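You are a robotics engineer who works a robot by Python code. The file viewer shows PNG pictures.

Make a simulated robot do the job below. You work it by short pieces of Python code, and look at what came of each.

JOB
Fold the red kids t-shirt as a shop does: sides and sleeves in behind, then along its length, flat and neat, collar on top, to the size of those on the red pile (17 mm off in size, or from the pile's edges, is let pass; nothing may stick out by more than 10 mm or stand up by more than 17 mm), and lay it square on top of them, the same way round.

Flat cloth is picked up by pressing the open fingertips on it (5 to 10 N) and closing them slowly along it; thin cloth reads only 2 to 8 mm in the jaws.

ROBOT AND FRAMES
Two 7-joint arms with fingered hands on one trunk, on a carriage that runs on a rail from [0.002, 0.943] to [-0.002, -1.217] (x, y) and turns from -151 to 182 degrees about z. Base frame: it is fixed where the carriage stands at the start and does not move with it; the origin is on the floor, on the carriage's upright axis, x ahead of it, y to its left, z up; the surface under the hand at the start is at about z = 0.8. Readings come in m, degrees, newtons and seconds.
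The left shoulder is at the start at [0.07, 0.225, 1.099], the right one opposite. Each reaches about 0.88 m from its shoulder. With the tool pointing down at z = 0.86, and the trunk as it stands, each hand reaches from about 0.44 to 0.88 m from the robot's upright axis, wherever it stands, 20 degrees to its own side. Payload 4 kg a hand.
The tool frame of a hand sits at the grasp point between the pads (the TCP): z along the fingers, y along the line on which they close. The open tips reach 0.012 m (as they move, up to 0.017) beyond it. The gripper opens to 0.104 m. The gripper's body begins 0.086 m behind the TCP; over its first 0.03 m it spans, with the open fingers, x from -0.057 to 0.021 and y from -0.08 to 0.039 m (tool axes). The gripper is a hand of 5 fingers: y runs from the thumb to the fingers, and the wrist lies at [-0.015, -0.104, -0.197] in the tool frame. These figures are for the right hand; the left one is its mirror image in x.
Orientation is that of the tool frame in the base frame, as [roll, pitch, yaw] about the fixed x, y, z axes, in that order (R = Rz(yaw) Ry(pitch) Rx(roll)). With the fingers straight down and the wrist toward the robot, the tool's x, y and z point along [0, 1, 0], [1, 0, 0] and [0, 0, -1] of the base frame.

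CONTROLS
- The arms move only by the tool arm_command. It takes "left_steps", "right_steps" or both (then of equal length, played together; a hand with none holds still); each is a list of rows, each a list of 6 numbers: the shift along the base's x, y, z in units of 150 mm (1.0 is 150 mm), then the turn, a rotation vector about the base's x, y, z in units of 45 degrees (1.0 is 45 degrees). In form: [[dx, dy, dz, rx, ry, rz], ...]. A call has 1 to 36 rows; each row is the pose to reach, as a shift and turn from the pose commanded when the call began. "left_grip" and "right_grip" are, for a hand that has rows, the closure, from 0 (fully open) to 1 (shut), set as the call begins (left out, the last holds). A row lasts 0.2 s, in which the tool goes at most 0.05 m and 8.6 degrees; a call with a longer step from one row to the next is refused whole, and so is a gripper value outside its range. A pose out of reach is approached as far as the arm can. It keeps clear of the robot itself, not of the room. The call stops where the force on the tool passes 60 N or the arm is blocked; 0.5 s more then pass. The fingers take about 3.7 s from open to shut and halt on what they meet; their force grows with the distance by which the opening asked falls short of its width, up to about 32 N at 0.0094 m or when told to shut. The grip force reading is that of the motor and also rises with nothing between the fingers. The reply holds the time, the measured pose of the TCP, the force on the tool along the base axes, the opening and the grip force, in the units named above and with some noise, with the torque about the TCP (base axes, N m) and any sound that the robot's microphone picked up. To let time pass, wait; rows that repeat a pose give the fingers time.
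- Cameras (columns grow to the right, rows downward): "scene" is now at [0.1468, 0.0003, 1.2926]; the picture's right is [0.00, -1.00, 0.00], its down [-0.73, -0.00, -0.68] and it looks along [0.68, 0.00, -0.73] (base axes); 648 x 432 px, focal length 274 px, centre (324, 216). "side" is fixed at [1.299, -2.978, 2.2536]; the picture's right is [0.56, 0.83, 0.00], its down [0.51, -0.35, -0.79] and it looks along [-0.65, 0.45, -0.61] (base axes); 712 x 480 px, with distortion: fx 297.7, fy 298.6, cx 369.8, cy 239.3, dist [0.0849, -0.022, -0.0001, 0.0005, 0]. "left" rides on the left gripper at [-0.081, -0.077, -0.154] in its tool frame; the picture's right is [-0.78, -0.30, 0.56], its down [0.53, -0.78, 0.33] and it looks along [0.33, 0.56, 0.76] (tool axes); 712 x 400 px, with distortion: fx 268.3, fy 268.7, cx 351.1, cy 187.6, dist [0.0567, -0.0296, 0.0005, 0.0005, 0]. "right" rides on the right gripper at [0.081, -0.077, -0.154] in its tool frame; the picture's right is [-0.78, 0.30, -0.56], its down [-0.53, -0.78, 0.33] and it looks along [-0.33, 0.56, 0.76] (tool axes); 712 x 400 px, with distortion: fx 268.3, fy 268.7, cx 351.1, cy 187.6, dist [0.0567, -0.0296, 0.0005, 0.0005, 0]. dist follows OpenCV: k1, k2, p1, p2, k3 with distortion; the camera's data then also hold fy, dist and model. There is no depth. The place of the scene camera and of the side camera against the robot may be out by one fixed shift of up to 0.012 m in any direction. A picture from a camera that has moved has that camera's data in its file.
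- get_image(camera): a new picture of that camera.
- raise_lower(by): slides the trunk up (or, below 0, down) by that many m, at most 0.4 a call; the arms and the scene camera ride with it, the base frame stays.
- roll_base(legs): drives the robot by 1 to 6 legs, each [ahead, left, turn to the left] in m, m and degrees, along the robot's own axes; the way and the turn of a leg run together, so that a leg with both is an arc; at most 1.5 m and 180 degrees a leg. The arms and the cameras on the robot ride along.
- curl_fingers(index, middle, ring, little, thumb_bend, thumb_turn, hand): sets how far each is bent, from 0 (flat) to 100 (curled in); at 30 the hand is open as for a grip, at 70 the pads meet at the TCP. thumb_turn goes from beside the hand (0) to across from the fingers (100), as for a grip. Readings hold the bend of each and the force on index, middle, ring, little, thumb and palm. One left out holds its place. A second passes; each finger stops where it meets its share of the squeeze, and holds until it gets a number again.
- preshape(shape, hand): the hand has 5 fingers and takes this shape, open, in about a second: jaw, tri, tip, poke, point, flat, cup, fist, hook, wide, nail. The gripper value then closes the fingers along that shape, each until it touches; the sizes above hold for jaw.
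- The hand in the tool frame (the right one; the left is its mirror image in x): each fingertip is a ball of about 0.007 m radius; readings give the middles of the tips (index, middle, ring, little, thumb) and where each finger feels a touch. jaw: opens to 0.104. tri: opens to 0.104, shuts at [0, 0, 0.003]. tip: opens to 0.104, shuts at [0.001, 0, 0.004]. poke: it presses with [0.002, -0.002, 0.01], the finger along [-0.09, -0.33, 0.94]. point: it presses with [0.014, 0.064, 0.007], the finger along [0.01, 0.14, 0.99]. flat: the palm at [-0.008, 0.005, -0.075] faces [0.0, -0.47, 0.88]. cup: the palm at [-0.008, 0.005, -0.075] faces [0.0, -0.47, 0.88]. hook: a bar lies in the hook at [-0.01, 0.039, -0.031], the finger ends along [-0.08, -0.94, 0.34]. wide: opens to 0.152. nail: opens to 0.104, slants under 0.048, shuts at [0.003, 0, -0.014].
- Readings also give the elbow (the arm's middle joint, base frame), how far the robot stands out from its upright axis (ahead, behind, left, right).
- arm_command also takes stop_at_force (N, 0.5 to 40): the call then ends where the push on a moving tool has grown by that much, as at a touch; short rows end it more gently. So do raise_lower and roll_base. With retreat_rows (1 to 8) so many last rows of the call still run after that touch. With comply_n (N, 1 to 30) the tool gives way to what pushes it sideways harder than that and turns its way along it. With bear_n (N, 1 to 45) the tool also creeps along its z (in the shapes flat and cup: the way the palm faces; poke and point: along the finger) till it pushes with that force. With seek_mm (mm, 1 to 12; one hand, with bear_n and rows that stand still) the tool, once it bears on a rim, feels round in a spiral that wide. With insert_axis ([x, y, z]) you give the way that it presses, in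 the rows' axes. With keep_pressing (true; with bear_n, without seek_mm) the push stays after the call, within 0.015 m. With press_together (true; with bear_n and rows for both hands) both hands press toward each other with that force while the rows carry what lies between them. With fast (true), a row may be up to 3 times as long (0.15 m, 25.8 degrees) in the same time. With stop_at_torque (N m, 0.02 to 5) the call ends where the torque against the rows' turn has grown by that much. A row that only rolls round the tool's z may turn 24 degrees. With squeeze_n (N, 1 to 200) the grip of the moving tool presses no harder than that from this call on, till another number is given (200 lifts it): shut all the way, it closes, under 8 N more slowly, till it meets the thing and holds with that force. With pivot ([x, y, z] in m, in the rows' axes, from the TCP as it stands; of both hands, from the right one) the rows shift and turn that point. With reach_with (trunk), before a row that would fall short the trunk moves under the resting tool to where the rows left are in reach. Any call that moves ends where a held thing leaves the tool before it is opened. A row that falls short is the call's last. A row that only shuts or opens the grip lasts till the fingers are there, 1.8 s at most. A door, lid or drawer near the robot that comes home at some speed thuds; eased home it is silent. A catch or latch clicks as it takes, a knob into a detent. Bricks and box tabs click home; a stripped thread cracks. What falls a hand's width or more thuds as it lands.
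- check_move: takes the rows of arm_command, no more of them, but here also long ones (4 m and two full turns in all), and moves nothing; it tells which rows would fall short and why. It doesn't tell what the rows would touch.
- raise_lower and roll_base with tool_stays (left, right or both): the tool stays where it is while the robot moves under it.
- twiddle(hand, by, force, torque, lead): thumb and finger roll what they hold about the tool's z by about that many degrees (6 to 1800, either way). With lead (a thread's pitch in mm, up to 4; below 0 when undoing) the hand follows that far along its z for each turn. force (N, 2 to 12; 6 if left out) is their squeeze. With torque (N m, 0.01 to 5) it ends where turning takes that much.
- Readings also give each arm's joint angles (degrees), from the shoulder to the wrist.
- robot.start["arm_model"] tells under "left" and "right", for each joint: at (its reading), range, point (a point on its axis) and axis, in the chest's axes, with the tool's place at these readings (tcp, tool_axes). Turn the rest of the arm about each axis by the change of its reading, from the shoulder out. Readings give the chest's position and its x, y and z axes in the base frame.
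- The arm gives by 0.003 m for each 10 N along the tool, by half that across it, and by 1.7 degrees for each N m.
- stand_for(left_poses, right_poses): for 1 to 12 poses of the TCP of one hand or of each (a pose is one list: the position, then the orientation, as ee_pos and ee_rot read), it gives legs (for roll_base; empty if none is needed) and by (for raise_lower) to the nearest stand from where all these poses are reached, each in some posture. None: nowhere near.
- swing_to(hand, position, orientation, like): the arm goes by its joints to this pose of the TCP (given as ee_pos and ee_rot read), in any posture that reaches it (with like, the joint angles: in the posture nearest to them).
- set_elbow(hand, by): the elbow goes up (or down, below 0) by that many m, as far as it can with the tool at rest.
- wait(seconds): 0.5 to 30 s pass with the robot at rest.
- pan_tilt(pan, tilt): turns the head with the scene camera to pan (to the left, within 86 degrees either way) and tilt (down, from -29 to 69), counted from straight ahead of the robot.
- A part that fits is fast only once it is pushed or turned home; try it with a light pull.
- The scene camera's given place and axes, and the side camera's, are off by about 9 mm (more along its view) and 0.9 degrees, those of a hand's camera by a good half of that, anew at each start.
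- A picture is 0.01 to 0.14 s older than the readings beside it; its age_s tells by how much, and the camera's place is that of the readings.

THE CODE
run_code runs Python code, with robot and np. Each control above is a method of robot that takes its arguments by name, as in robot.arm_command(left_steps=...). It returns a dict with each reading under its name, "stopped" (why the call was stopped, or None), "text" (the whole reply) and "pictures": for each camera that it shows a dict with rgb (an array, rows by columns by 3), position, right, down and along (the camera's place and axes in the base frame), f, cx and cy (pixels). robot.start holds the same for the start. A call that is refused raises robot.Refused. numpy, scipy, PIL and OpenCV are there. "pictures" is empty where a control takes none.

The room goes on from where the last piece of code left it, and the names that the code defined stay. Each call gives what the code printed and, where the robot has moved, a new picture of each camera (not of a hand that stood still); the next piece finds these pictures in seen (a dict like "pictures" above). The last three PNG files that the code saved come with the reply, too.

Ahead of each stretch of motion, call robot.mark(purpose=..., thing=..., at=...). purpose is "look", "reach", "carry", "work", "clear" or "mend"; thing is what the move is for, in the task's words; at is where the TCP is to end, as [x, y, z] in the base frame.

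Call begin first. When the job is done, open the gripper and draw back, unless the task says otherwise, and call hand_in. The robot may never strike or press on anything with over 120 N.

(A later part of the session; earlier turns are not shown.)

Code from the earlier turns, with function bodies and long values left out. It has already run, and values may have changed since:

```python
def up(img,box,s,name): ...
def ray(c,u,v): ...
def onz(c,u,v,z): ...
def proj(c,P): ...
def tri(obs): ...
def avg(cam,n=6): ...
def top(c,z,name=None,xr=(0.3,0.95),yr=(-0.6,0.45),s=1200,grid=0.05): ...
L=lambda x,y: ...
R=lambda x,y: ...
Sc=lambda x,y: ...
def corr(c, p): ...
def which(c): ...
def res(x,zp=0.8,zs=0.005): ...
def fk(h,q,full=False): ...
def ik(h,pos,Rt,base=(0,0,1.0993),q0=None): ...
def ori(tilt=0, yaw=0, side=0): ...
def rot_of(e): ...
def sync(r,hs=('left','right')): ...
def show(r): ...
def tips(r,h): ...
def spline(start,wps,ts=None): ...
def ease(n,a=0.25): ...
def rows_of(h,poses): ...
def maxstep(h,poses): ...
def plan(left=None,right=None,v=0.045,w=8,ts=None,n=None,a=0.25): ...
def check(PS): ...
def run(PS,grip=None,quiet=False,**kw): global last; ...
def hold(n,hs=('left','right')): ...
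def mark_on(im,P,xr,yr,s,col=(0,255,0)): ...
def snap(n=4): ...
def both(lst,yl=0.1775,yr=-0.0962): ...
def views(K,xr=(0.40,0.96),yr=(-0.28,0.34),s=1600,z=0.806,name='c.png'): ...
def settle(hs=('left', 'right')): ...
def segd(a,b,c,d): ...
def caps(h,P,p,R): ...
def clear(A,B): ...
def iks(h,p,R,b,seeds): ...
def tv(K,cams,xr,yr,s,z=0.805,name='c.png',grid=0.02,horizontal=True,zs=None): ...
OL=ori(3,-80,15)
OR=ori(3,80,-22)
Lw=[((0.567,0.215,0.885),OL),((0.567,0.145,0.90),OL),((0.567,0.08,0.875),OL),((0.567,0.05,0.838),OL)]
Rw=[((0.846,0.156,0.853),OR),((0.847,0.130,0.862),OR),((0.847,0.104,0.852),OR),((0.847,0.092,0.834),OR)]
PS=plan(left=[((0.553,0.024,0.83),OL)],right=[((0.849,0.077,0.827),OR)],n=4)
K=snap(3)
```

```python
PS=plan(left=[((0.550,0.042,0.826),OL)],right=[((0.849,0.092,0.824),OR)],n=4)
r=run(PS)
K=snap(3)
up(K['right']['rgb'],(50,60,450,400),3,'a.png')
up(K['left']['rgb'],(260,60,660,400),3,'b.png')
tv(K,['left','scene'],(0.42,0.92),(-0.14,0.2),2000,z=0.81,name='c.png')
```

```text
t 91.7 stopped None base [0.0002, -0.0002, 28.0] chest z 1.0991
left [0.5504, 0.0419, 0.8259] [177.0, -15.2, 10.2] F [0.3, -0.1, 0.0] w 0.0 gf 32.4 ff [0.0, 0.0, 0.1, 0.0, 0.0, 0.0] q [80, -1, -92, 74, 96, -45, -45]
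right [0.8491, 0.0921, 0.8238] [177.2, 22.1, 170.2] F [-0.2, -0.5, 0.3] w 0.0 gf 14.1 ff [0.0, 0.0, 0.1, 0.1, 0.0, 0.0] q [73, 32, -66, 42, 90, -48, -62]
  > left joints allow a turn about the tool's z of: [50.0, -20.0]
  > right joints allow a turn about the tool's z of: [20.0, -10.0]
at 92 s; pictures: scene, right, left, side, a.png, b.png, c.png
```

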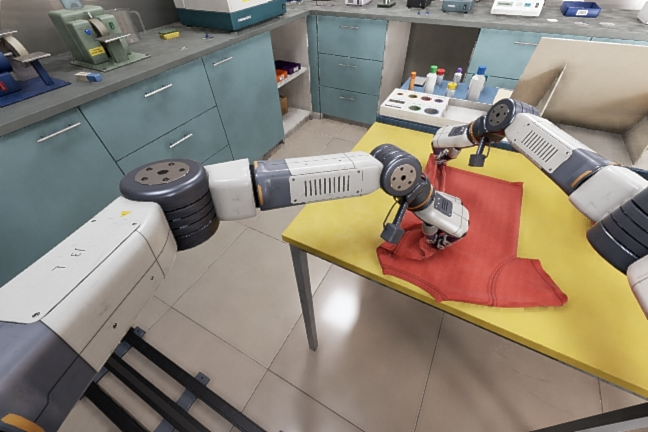

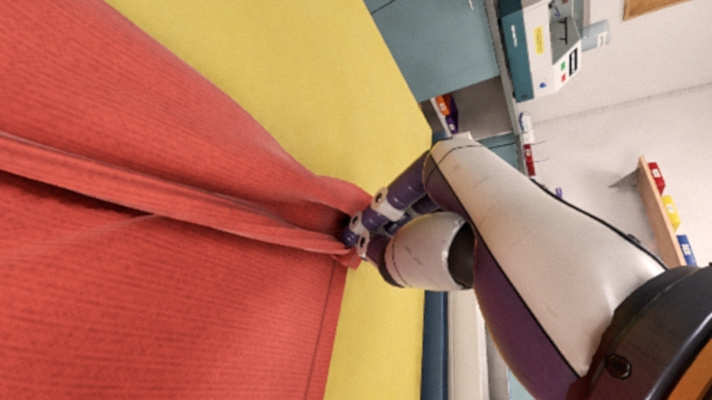

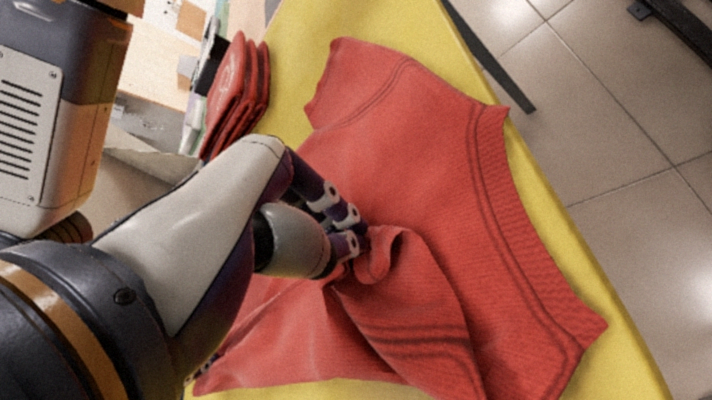

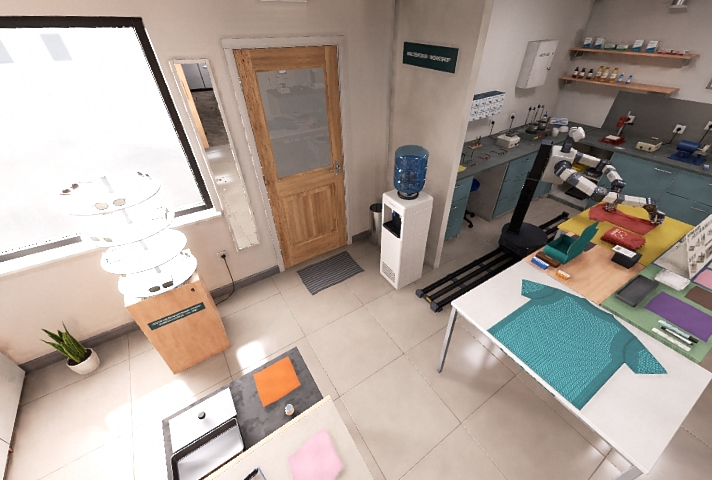

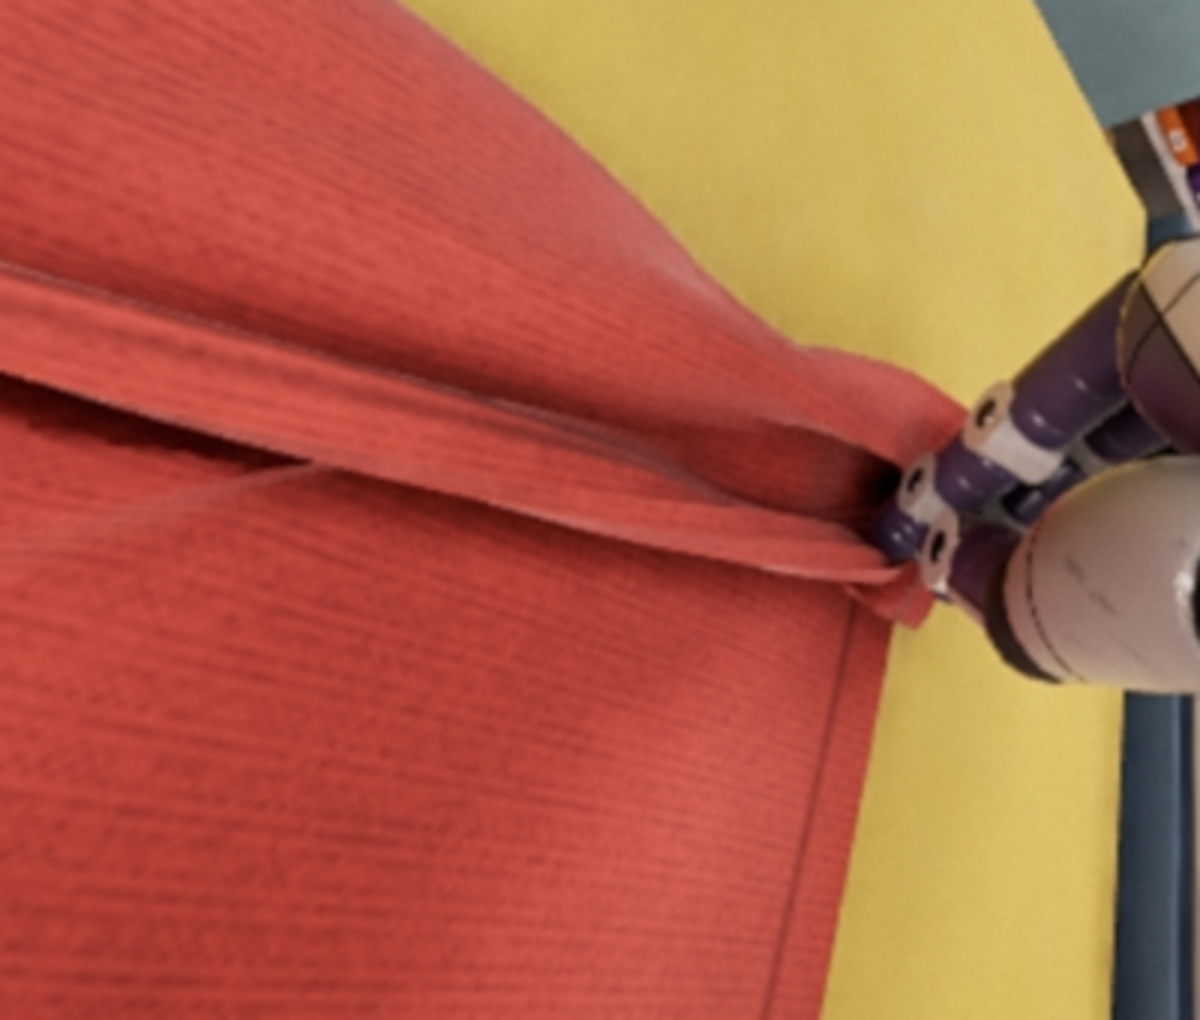

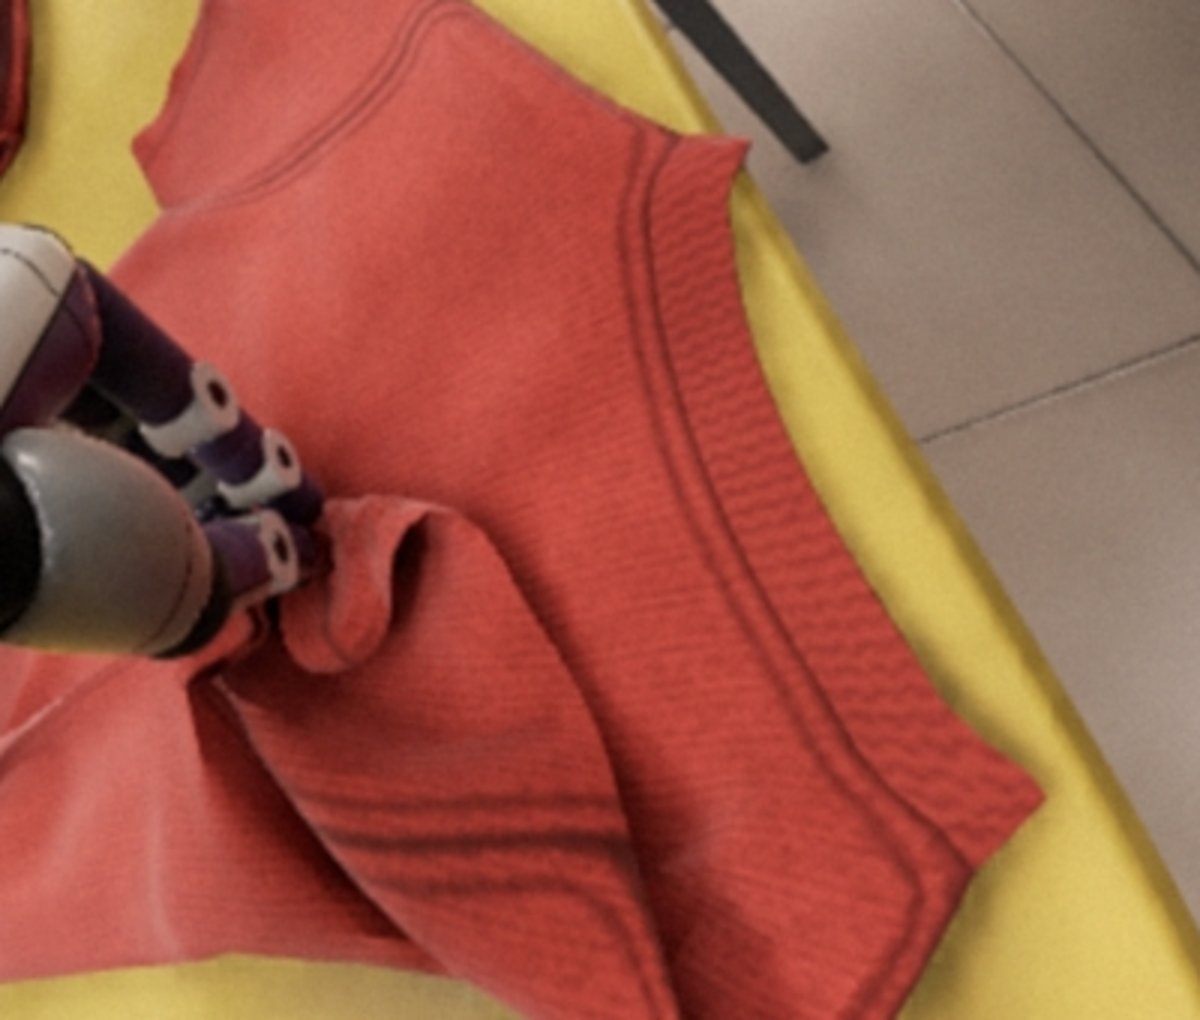

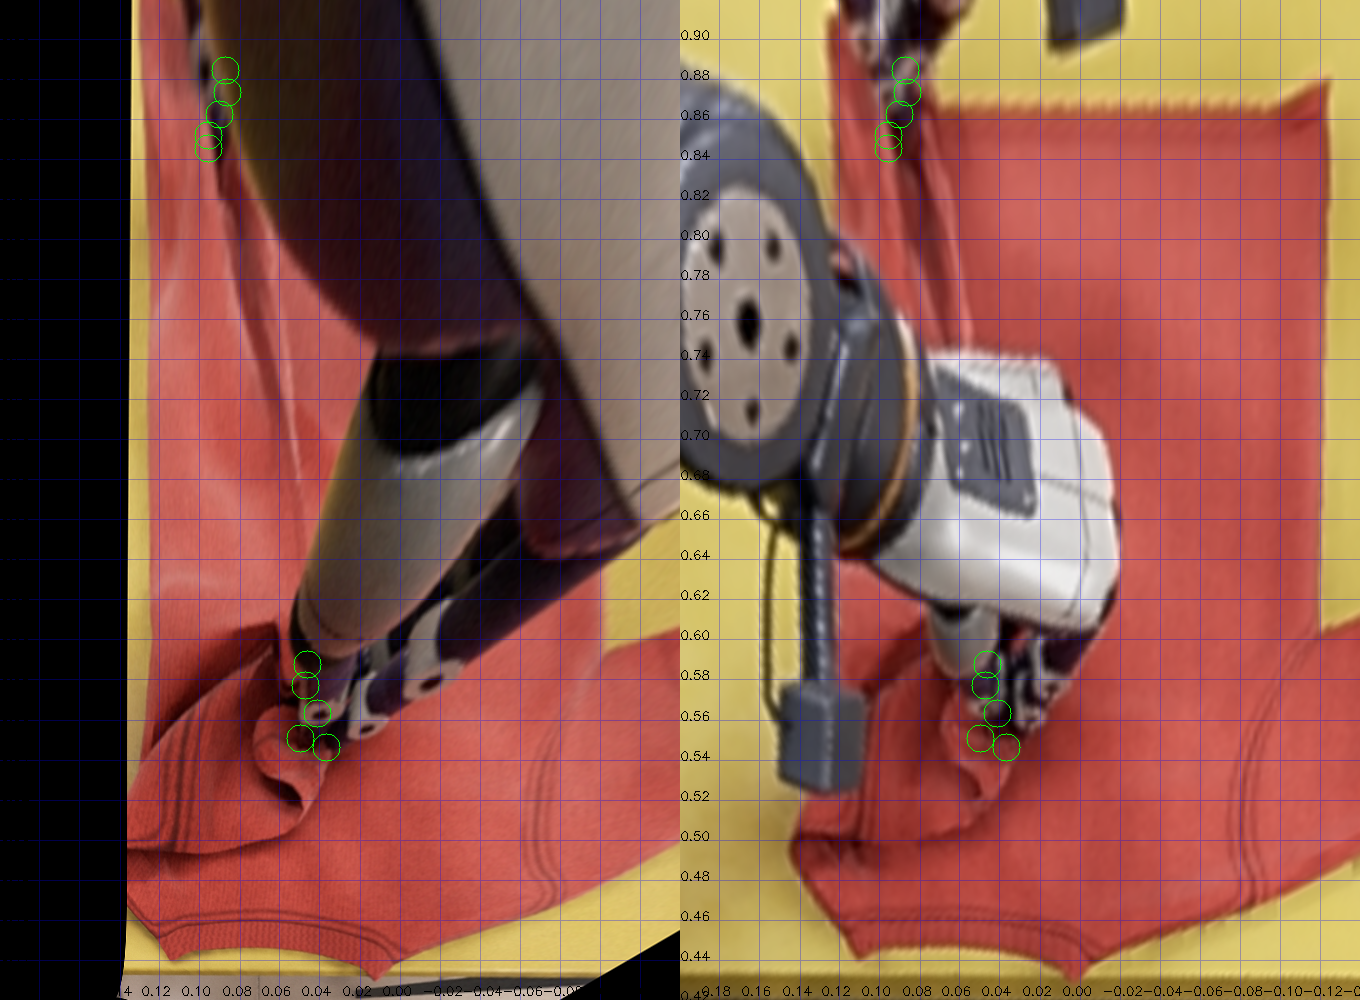

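```python
robot.mark(purpose='clear',thing='left side of the red kids t-shirt',at=[0.55,0.02,0.90])
PS=plan(left=[((0.550,0.026,0.830),OL)],right=[((0.849,0.082,0.830),OR)],n=6,a=0)
r=run(PS,grip=0.68,quiet=True)
Ka=snap(2)
PS=plan(left=[((0.548,0.012,0.86),OL),((0.545,0.02,0.92),OL)],right=[((0.847,0.07,0.86),OR),((0.84,0.06,0.91),OR)],v=0.03)
r=run(PS)
K=snap(3)
up(K['right']['rgb'],(0,60,400,400),3,'a.png')
up(K['left']['rgb'],(260,60,660,400),3,'b.png')
tv(K,['left','scene'],(0.42,0.92),(-0.14,0.2),2000,z=0.81,name='c.png')
```

```text
t 94.7 stopped None base [0.0002, -0.0002, 28.0] chest z 1.1032
left [0.5452, 0.0206, 0.9198] [177.0, -15.3, 10.2] F [0.2, 0.0, -0.2] w 0.0339 gf 0.0 ff [0.1, 0.0, 0.0, 0.1, 0.0, 0.0] q [89, -2, -88, 76, 99, -51, -38]
right [0.8398, 0.0601, 0.9087] [177.3, 22.1, 170.4] F [0.4, -0.3, -0.1] w 0.0321 gf 0.0 ff [0.0, 0.0, 0.0, 0.1, 0.1, 0.0] q [79, 41, -68, 53, 90, -54, -54]
  > left joints allow a turn about the tool's z of: [50.0, -120.0]
  > right joints allow a turn about the tool's z of: [110.0, -30.0]
at 95 s; pictures: scene, right, left, side, a.png, b.png, c.png
```

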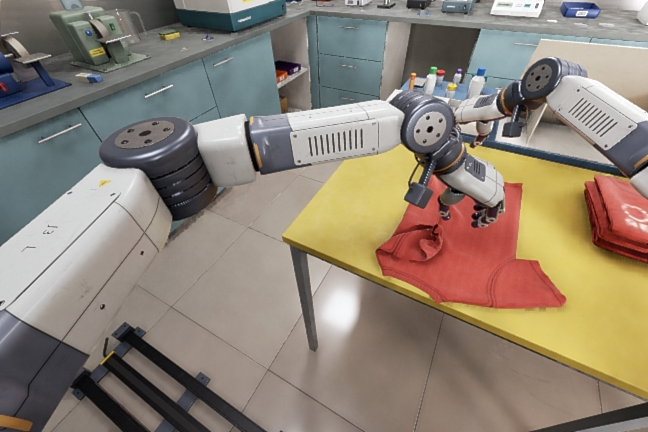

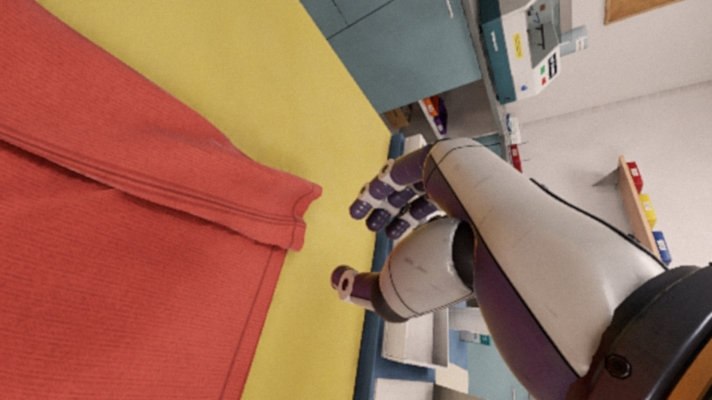

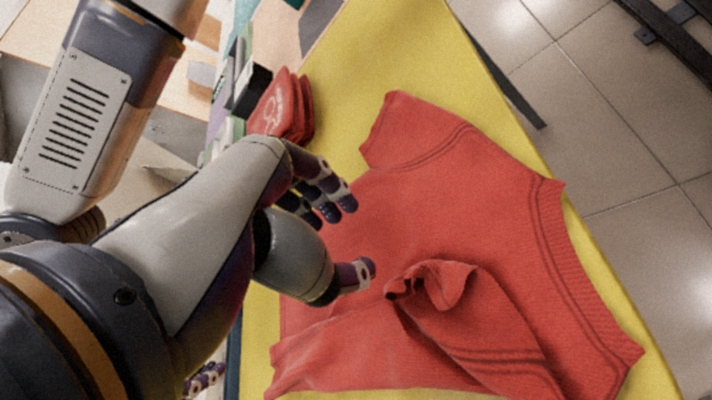

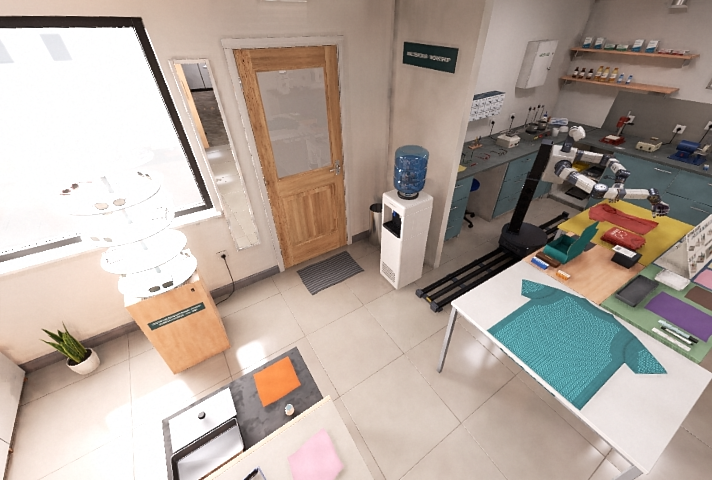

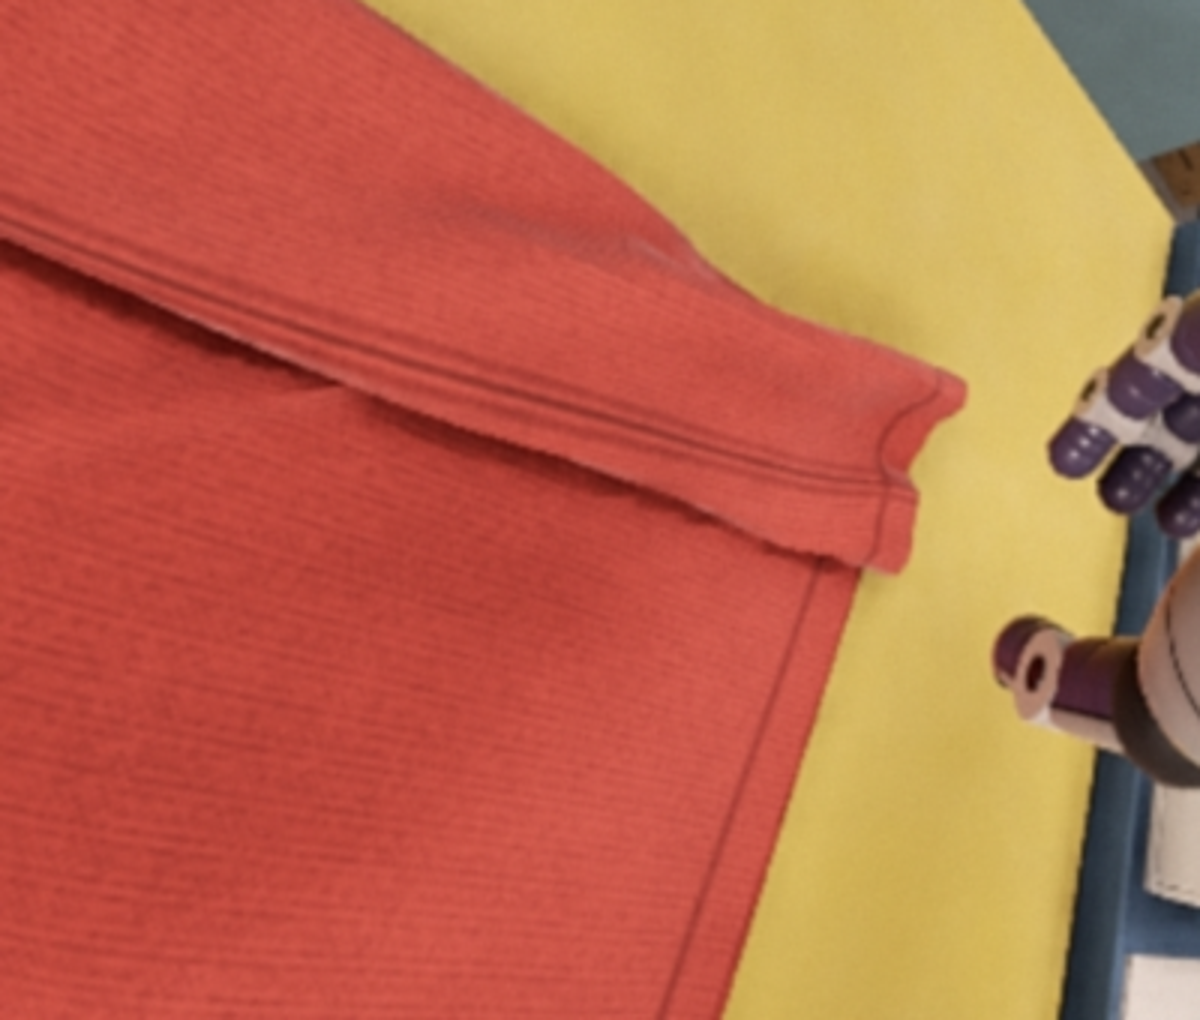

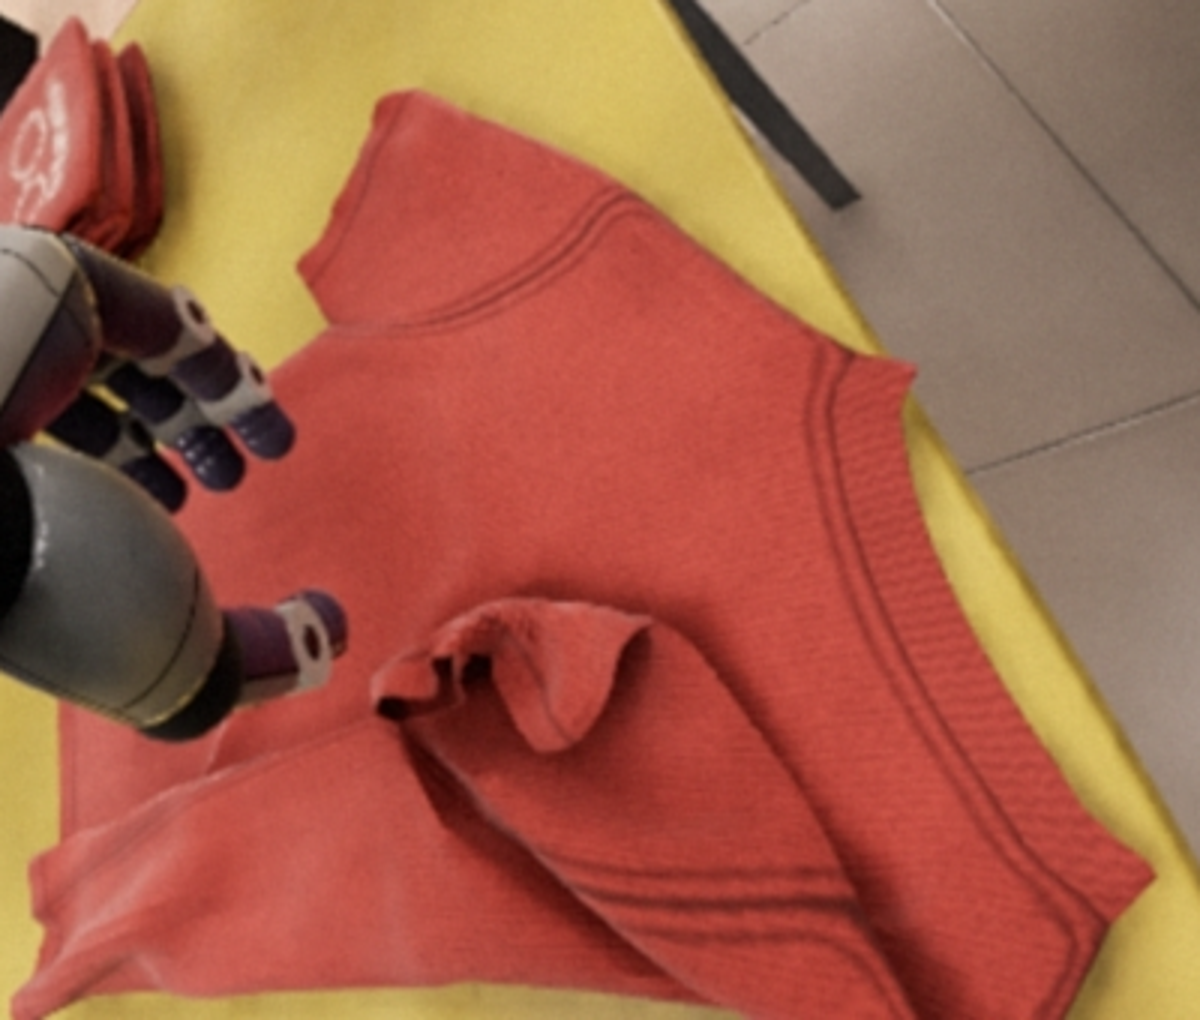

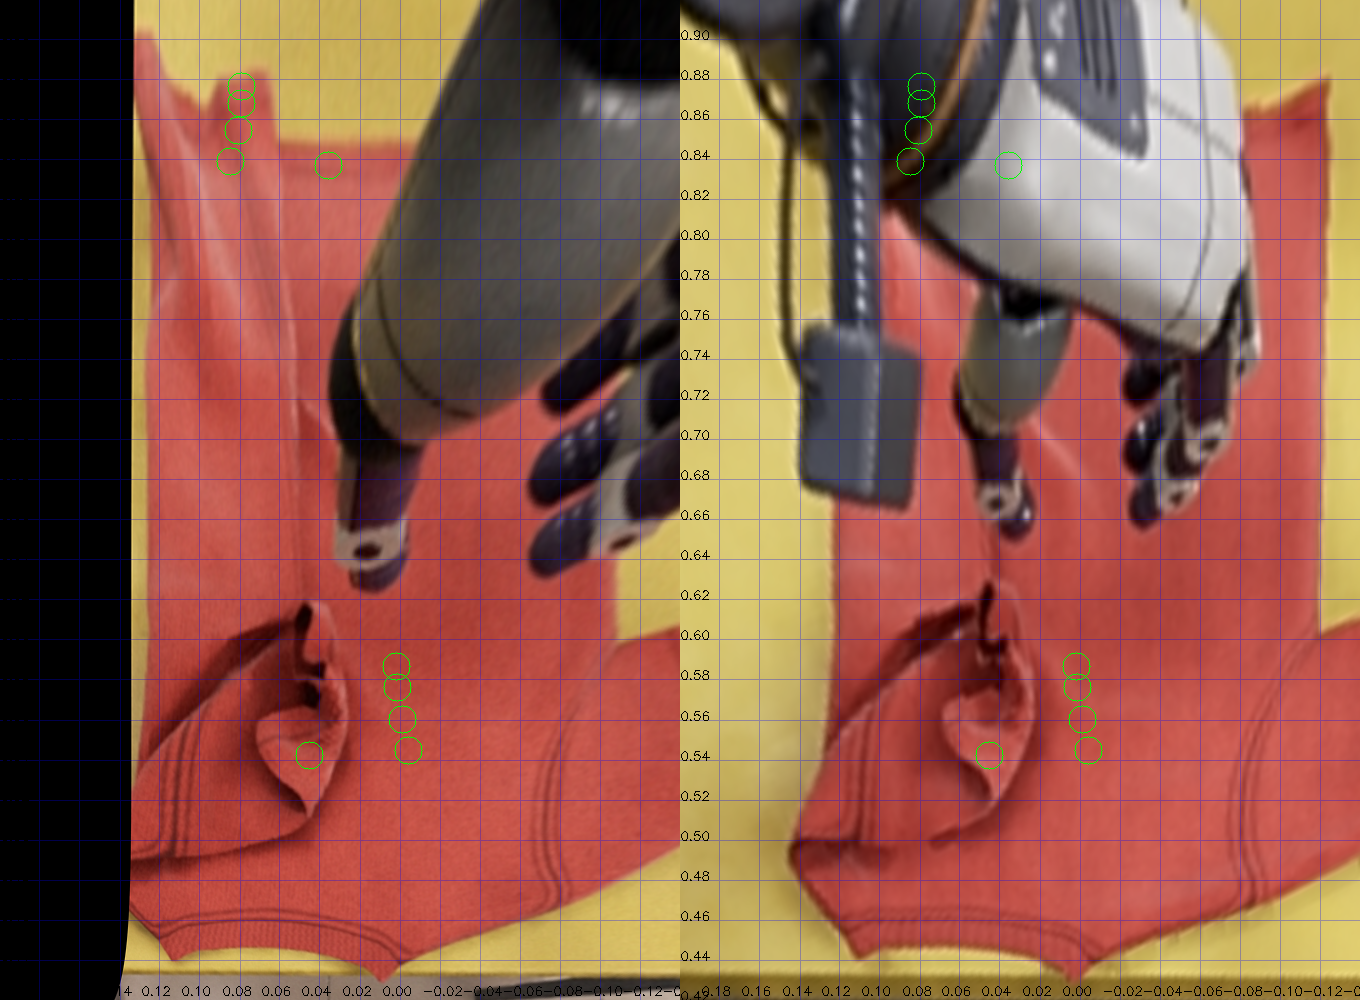

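```python
print(tri([(K['left'],260+552/3,60+750/3),(K['scene'],*proj(K['scene'],[0.558,0.068,0.81]))]))
print(tri([(K['left'],260+648/3,60+622/3),(K['scene'],*proj(K['scene'],[0.513,0.045,0.81]))]))
print(tri([(K['left'],260+385/3,60+708/3),(K['scene'],*proj(K['scene'],[0.622,0.046,0.81]))]))
robot.mark(purpose='work',thing='brush the left cuff of the red kids t-shirt flat',at=[0.54,-0.06,0.835])
OB=ori(20,-88,10)
def at(p,R,t): return (np.array(p)-R.apply(t),R)
TH=[0,-0.0445,0.003]
PS=plan(left=[at((0.552,0.088,0.875),OB,TH)],n=7)
check(PS)
r=run(PS,grip=0.28)
K=snap(3)
up(K['left']['rgb'],(260,60,660,400),3,'b.png')
tv(K,['left','scene'],(0.42,0.72),(-0.1,0.2),2200,z=0.82,name='c.png')
```

```text
(array([0.54871558, 0.07022699, 0.81968503]), [array([-1.6, -2.7]), array([-1.1, -0.1])])
(array([0.5126726 , 0.04566626, 0.81005096]), [array([-0.6, -0.7]), array([-0.4, -0. ])])
(array([0.5982433 , 0.0489569 , 0.83075618]), [array([-2.3, -1.8]), array([-1.2,  0.5])])
7 rows: every row is in reach
left fingertips at the last pose, as now bent (base frame): [[0.545, 0.023, 0.896], [0.561, 0.024, 0.899], [0.577, 0.025, 0.906], [0.59, 0.027, 0.92], [0.552, 0.07, 0.881]]
t 96.4 stopped None base [0.0002, -0.0002, 28.0] chest z 1.1032
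left [0.5501, 0.0471, 0.8926] [160.0, -9.8, 1.9] F [0.2, 0.1, -0.1] w 0.0768 gf 0.1 ff [0.1, 0.0, 0.1, 0.0, 0.1, 0.0] q [74, 0, -75, 64, 116, -60, -71]
right [0.8403, 0.0606, 0.9092] [177.2, 22.1, 170.3] F [0.1, -0.3, 0.0] w 0.0321 gf 0.1 ff [0.0, 0.0, 0.0, 0.0, 0.1, 0.1] q [80, 41, -68, 53, 90, -54, -55]
  > left joints allow a turn about the tool's z of: [40.0, -40.0]
at 96 s; pictures: scene, left, side, b.png, c.png
```

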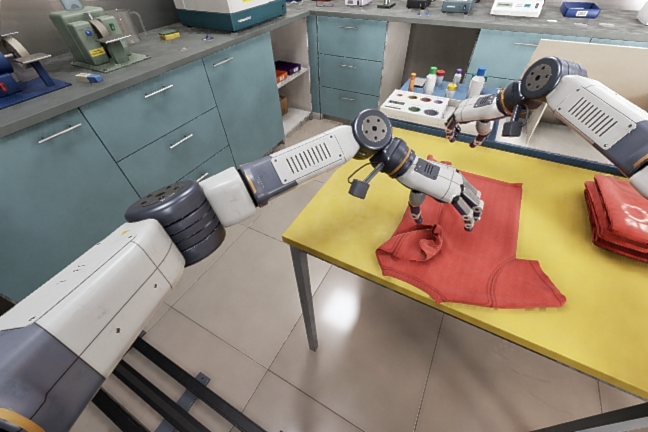

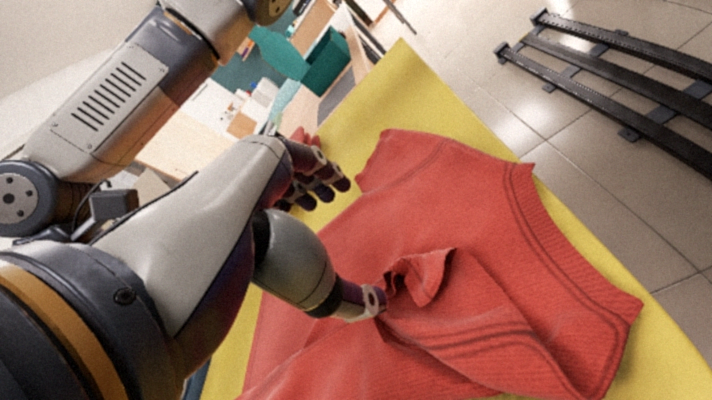

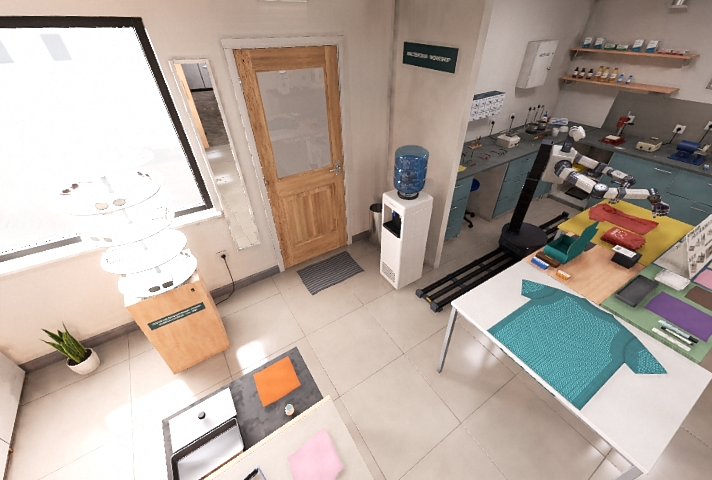

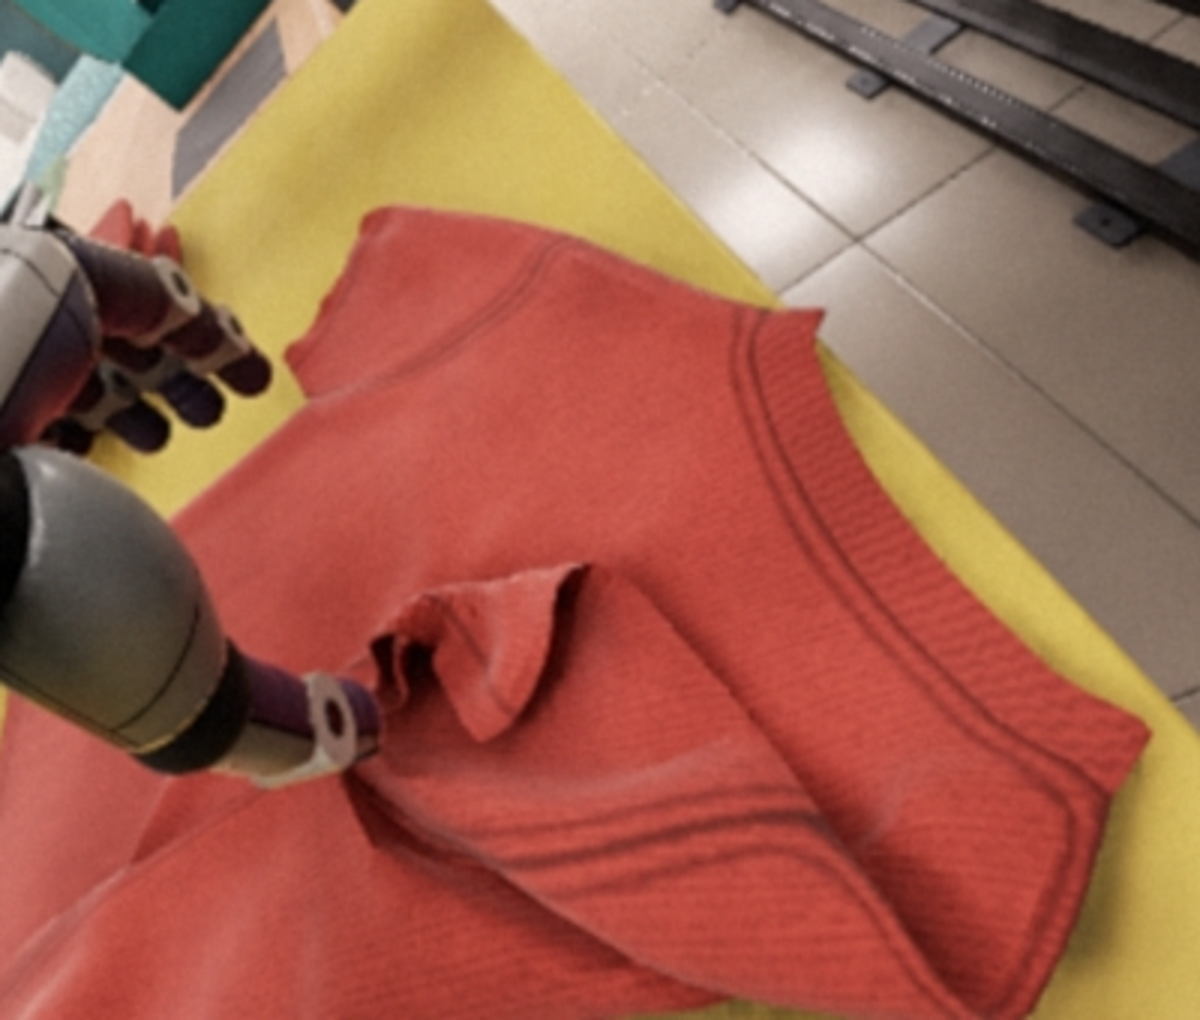

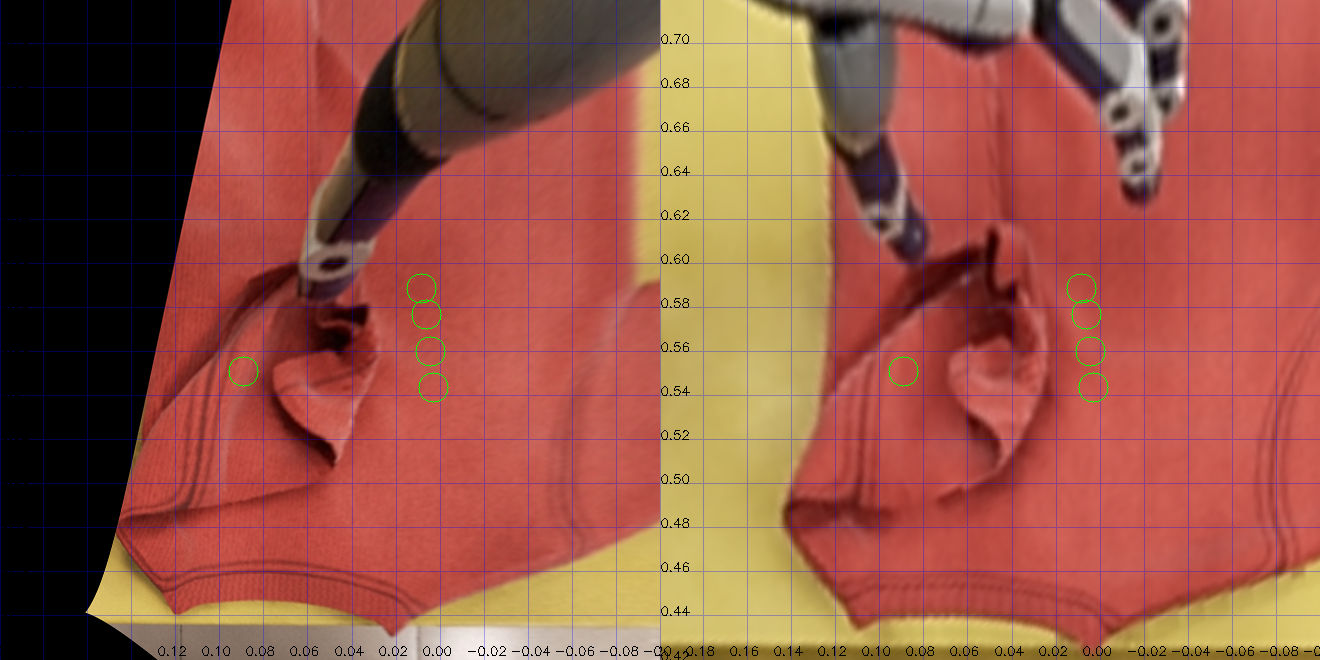

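```python
PS=plan(left=[at((0.546,0.088,0.825),OB,TH),at((0.545,0.078,0.8175),OB,TH),at((0.541,0.045,0.8175),OB,TH),at((0.538,0.015,0.8175),OB,TH)],v=0.018)
r=run(PS)
K=snap(3)
up(K['left']['rgb'],(260,60,660,400),3,'b.png')
tv(K,['left','scene'],(0.42,0.72),(-0.1,0.2),2200,z=0.81,name='c.png')
```

```text
t 98.7 stopped None base [0.0002, -0.0002, 28.0] chest z 1.0983
left [0.5361, -0.0255, 0.8353] [160.2, -9.8, 2.0] F [0.0, 0.3, 0.0] w 0.0768 gf 0.1 ff [0.1, 0.0, 0.1, 0.0, 0.0, 0.1] q [74, -6, -87, 64, 121, -48, -72]
right [0.8402, 0.0607, 0.9093] [177.2, 22.1, 170.3] F [0.2, -0.2, 0.2] w 0.0321 gf 0.1 ff [0.0, 0.0, 0.0, 0.0, 0.1, 0.0] q [80, 41, -68, 53, 90, -55, -54]
  > left joints allow a turn about the tool's z of: [30.0, -30.0]
at 99 s; pictures: scene, left, side, b.png, c.png
```

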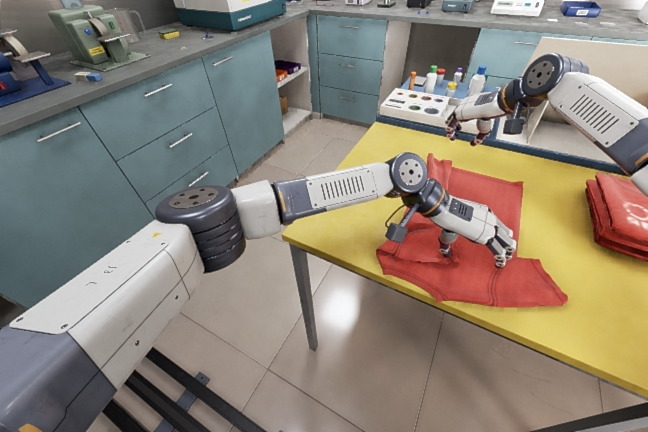

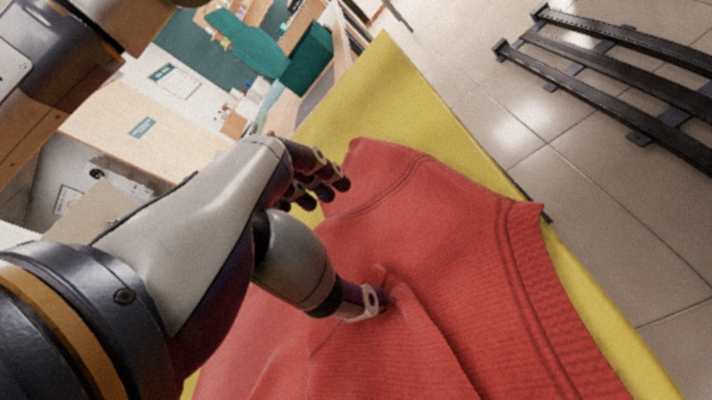

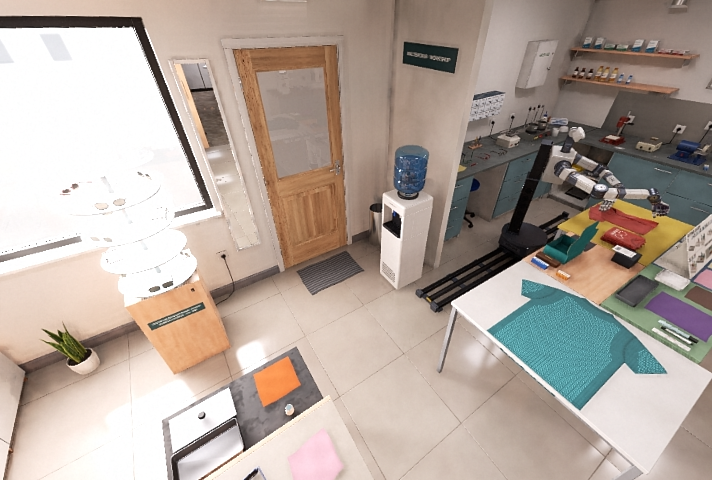

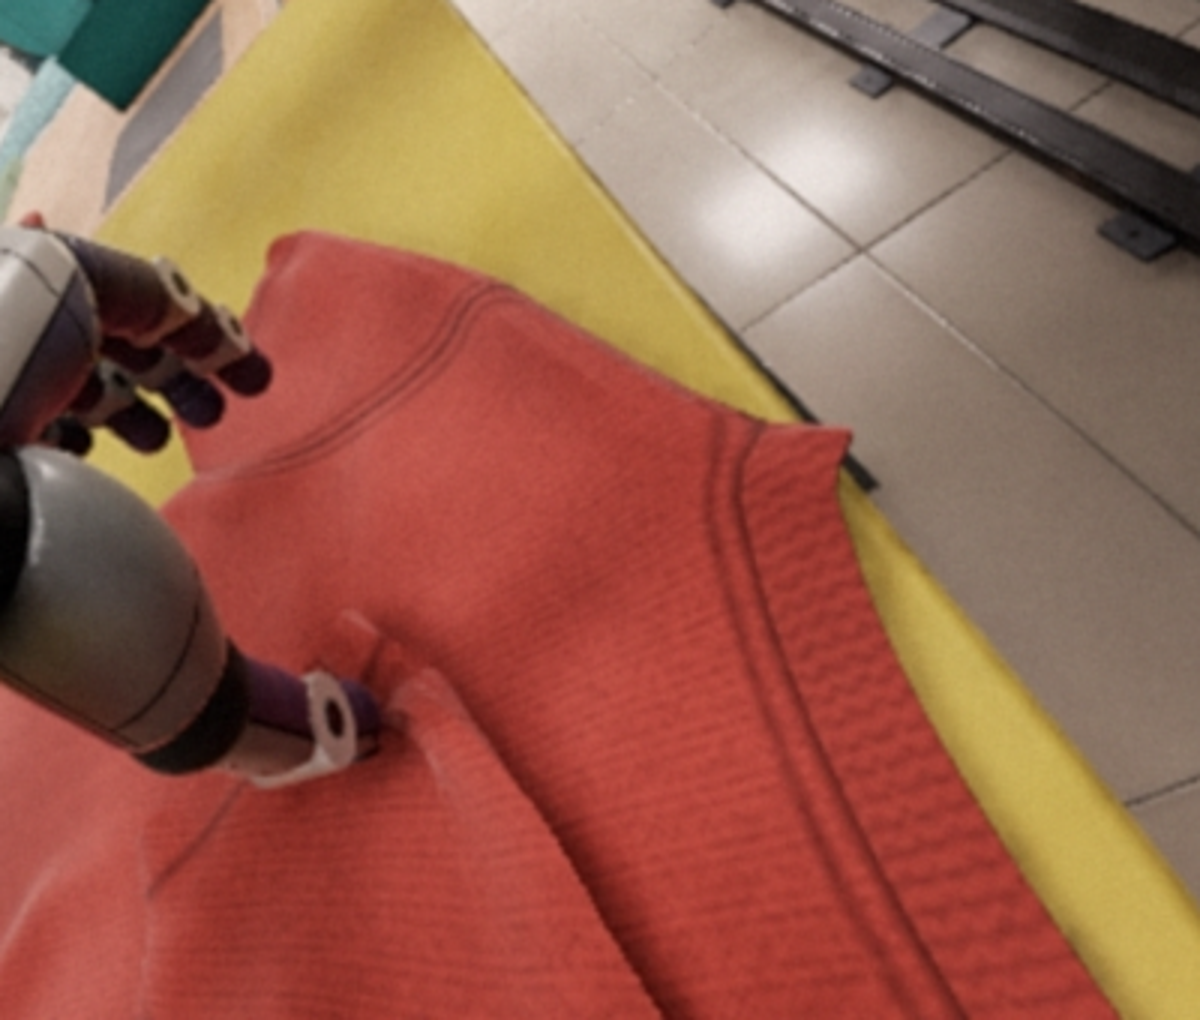

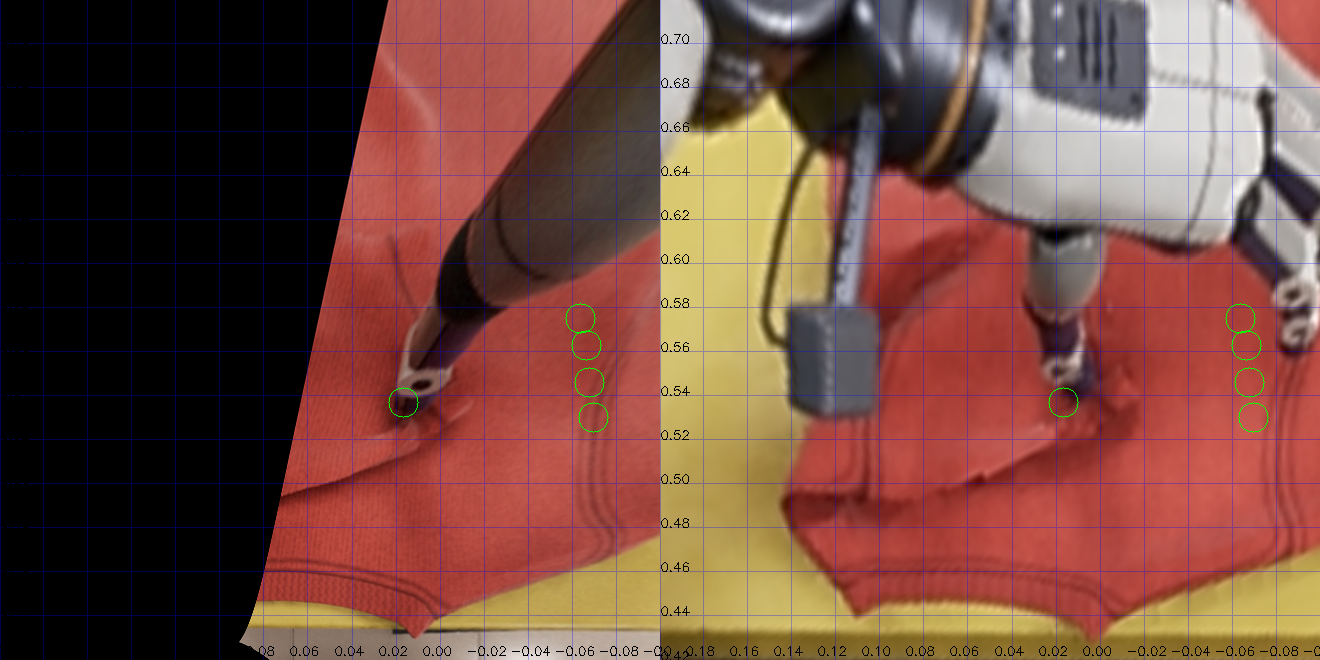

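```python
PS=plan(left=[at((0.535,-0.002,0.8155),OB,TH),at((0.531,-0.022,0.816),OB,TH),at((0.53,-0.03,0.84),OB,TH),((0.53,0.06,0.93),ori(10,-70,8)),((0.53,0.24,0.93),ori(0,-40,0))],ts=[0,0.15,0.3,0.42,0.68,1],n=16,a=0.12)
print(maxstep('left',PS['left']))
r=run(PS)
K=snap(3)
up(K['left']['rgb'],(300,0,712,400),3,'b.png')
tv(K,['left','scene','right'],(0.42,0.92),(-0.04,0.2),2000,z=0.81,name='c.png')
```

```text
(np.float64(0.04906550343226519), np.float64(7.628433328727308))
t 102.4 stopped None base [0.0002, -0.0002, 28.0] chest z 1.0992
left [0.5304, 0.2406, 0.9301] [-179.9, 0.0, 50.1] F [0.2, -0.1, 0.0] w 0.0768 gf 0.0 ff [0.0, 0.1, 0.0, 0.0, 0.0, 0.0] q [105, 21, -107, 85, 112, -44, -11]
right [0.8403, 0.0603, 0.9093] [177.2, 22.1, 170.3] F [0.2, -0.3, 0.2] w 0.0321 gf 0.1 ff [0.0, 0.0, 0.0, 0.0, 0.0, 0.1] q [80, 41, -68, 53, 90, -55, -54]
  > left joints allow a turn about the tool's z of: [90.0, -140.0]
at 102 s; pictures: scene, left, side, b.png, c.png
```

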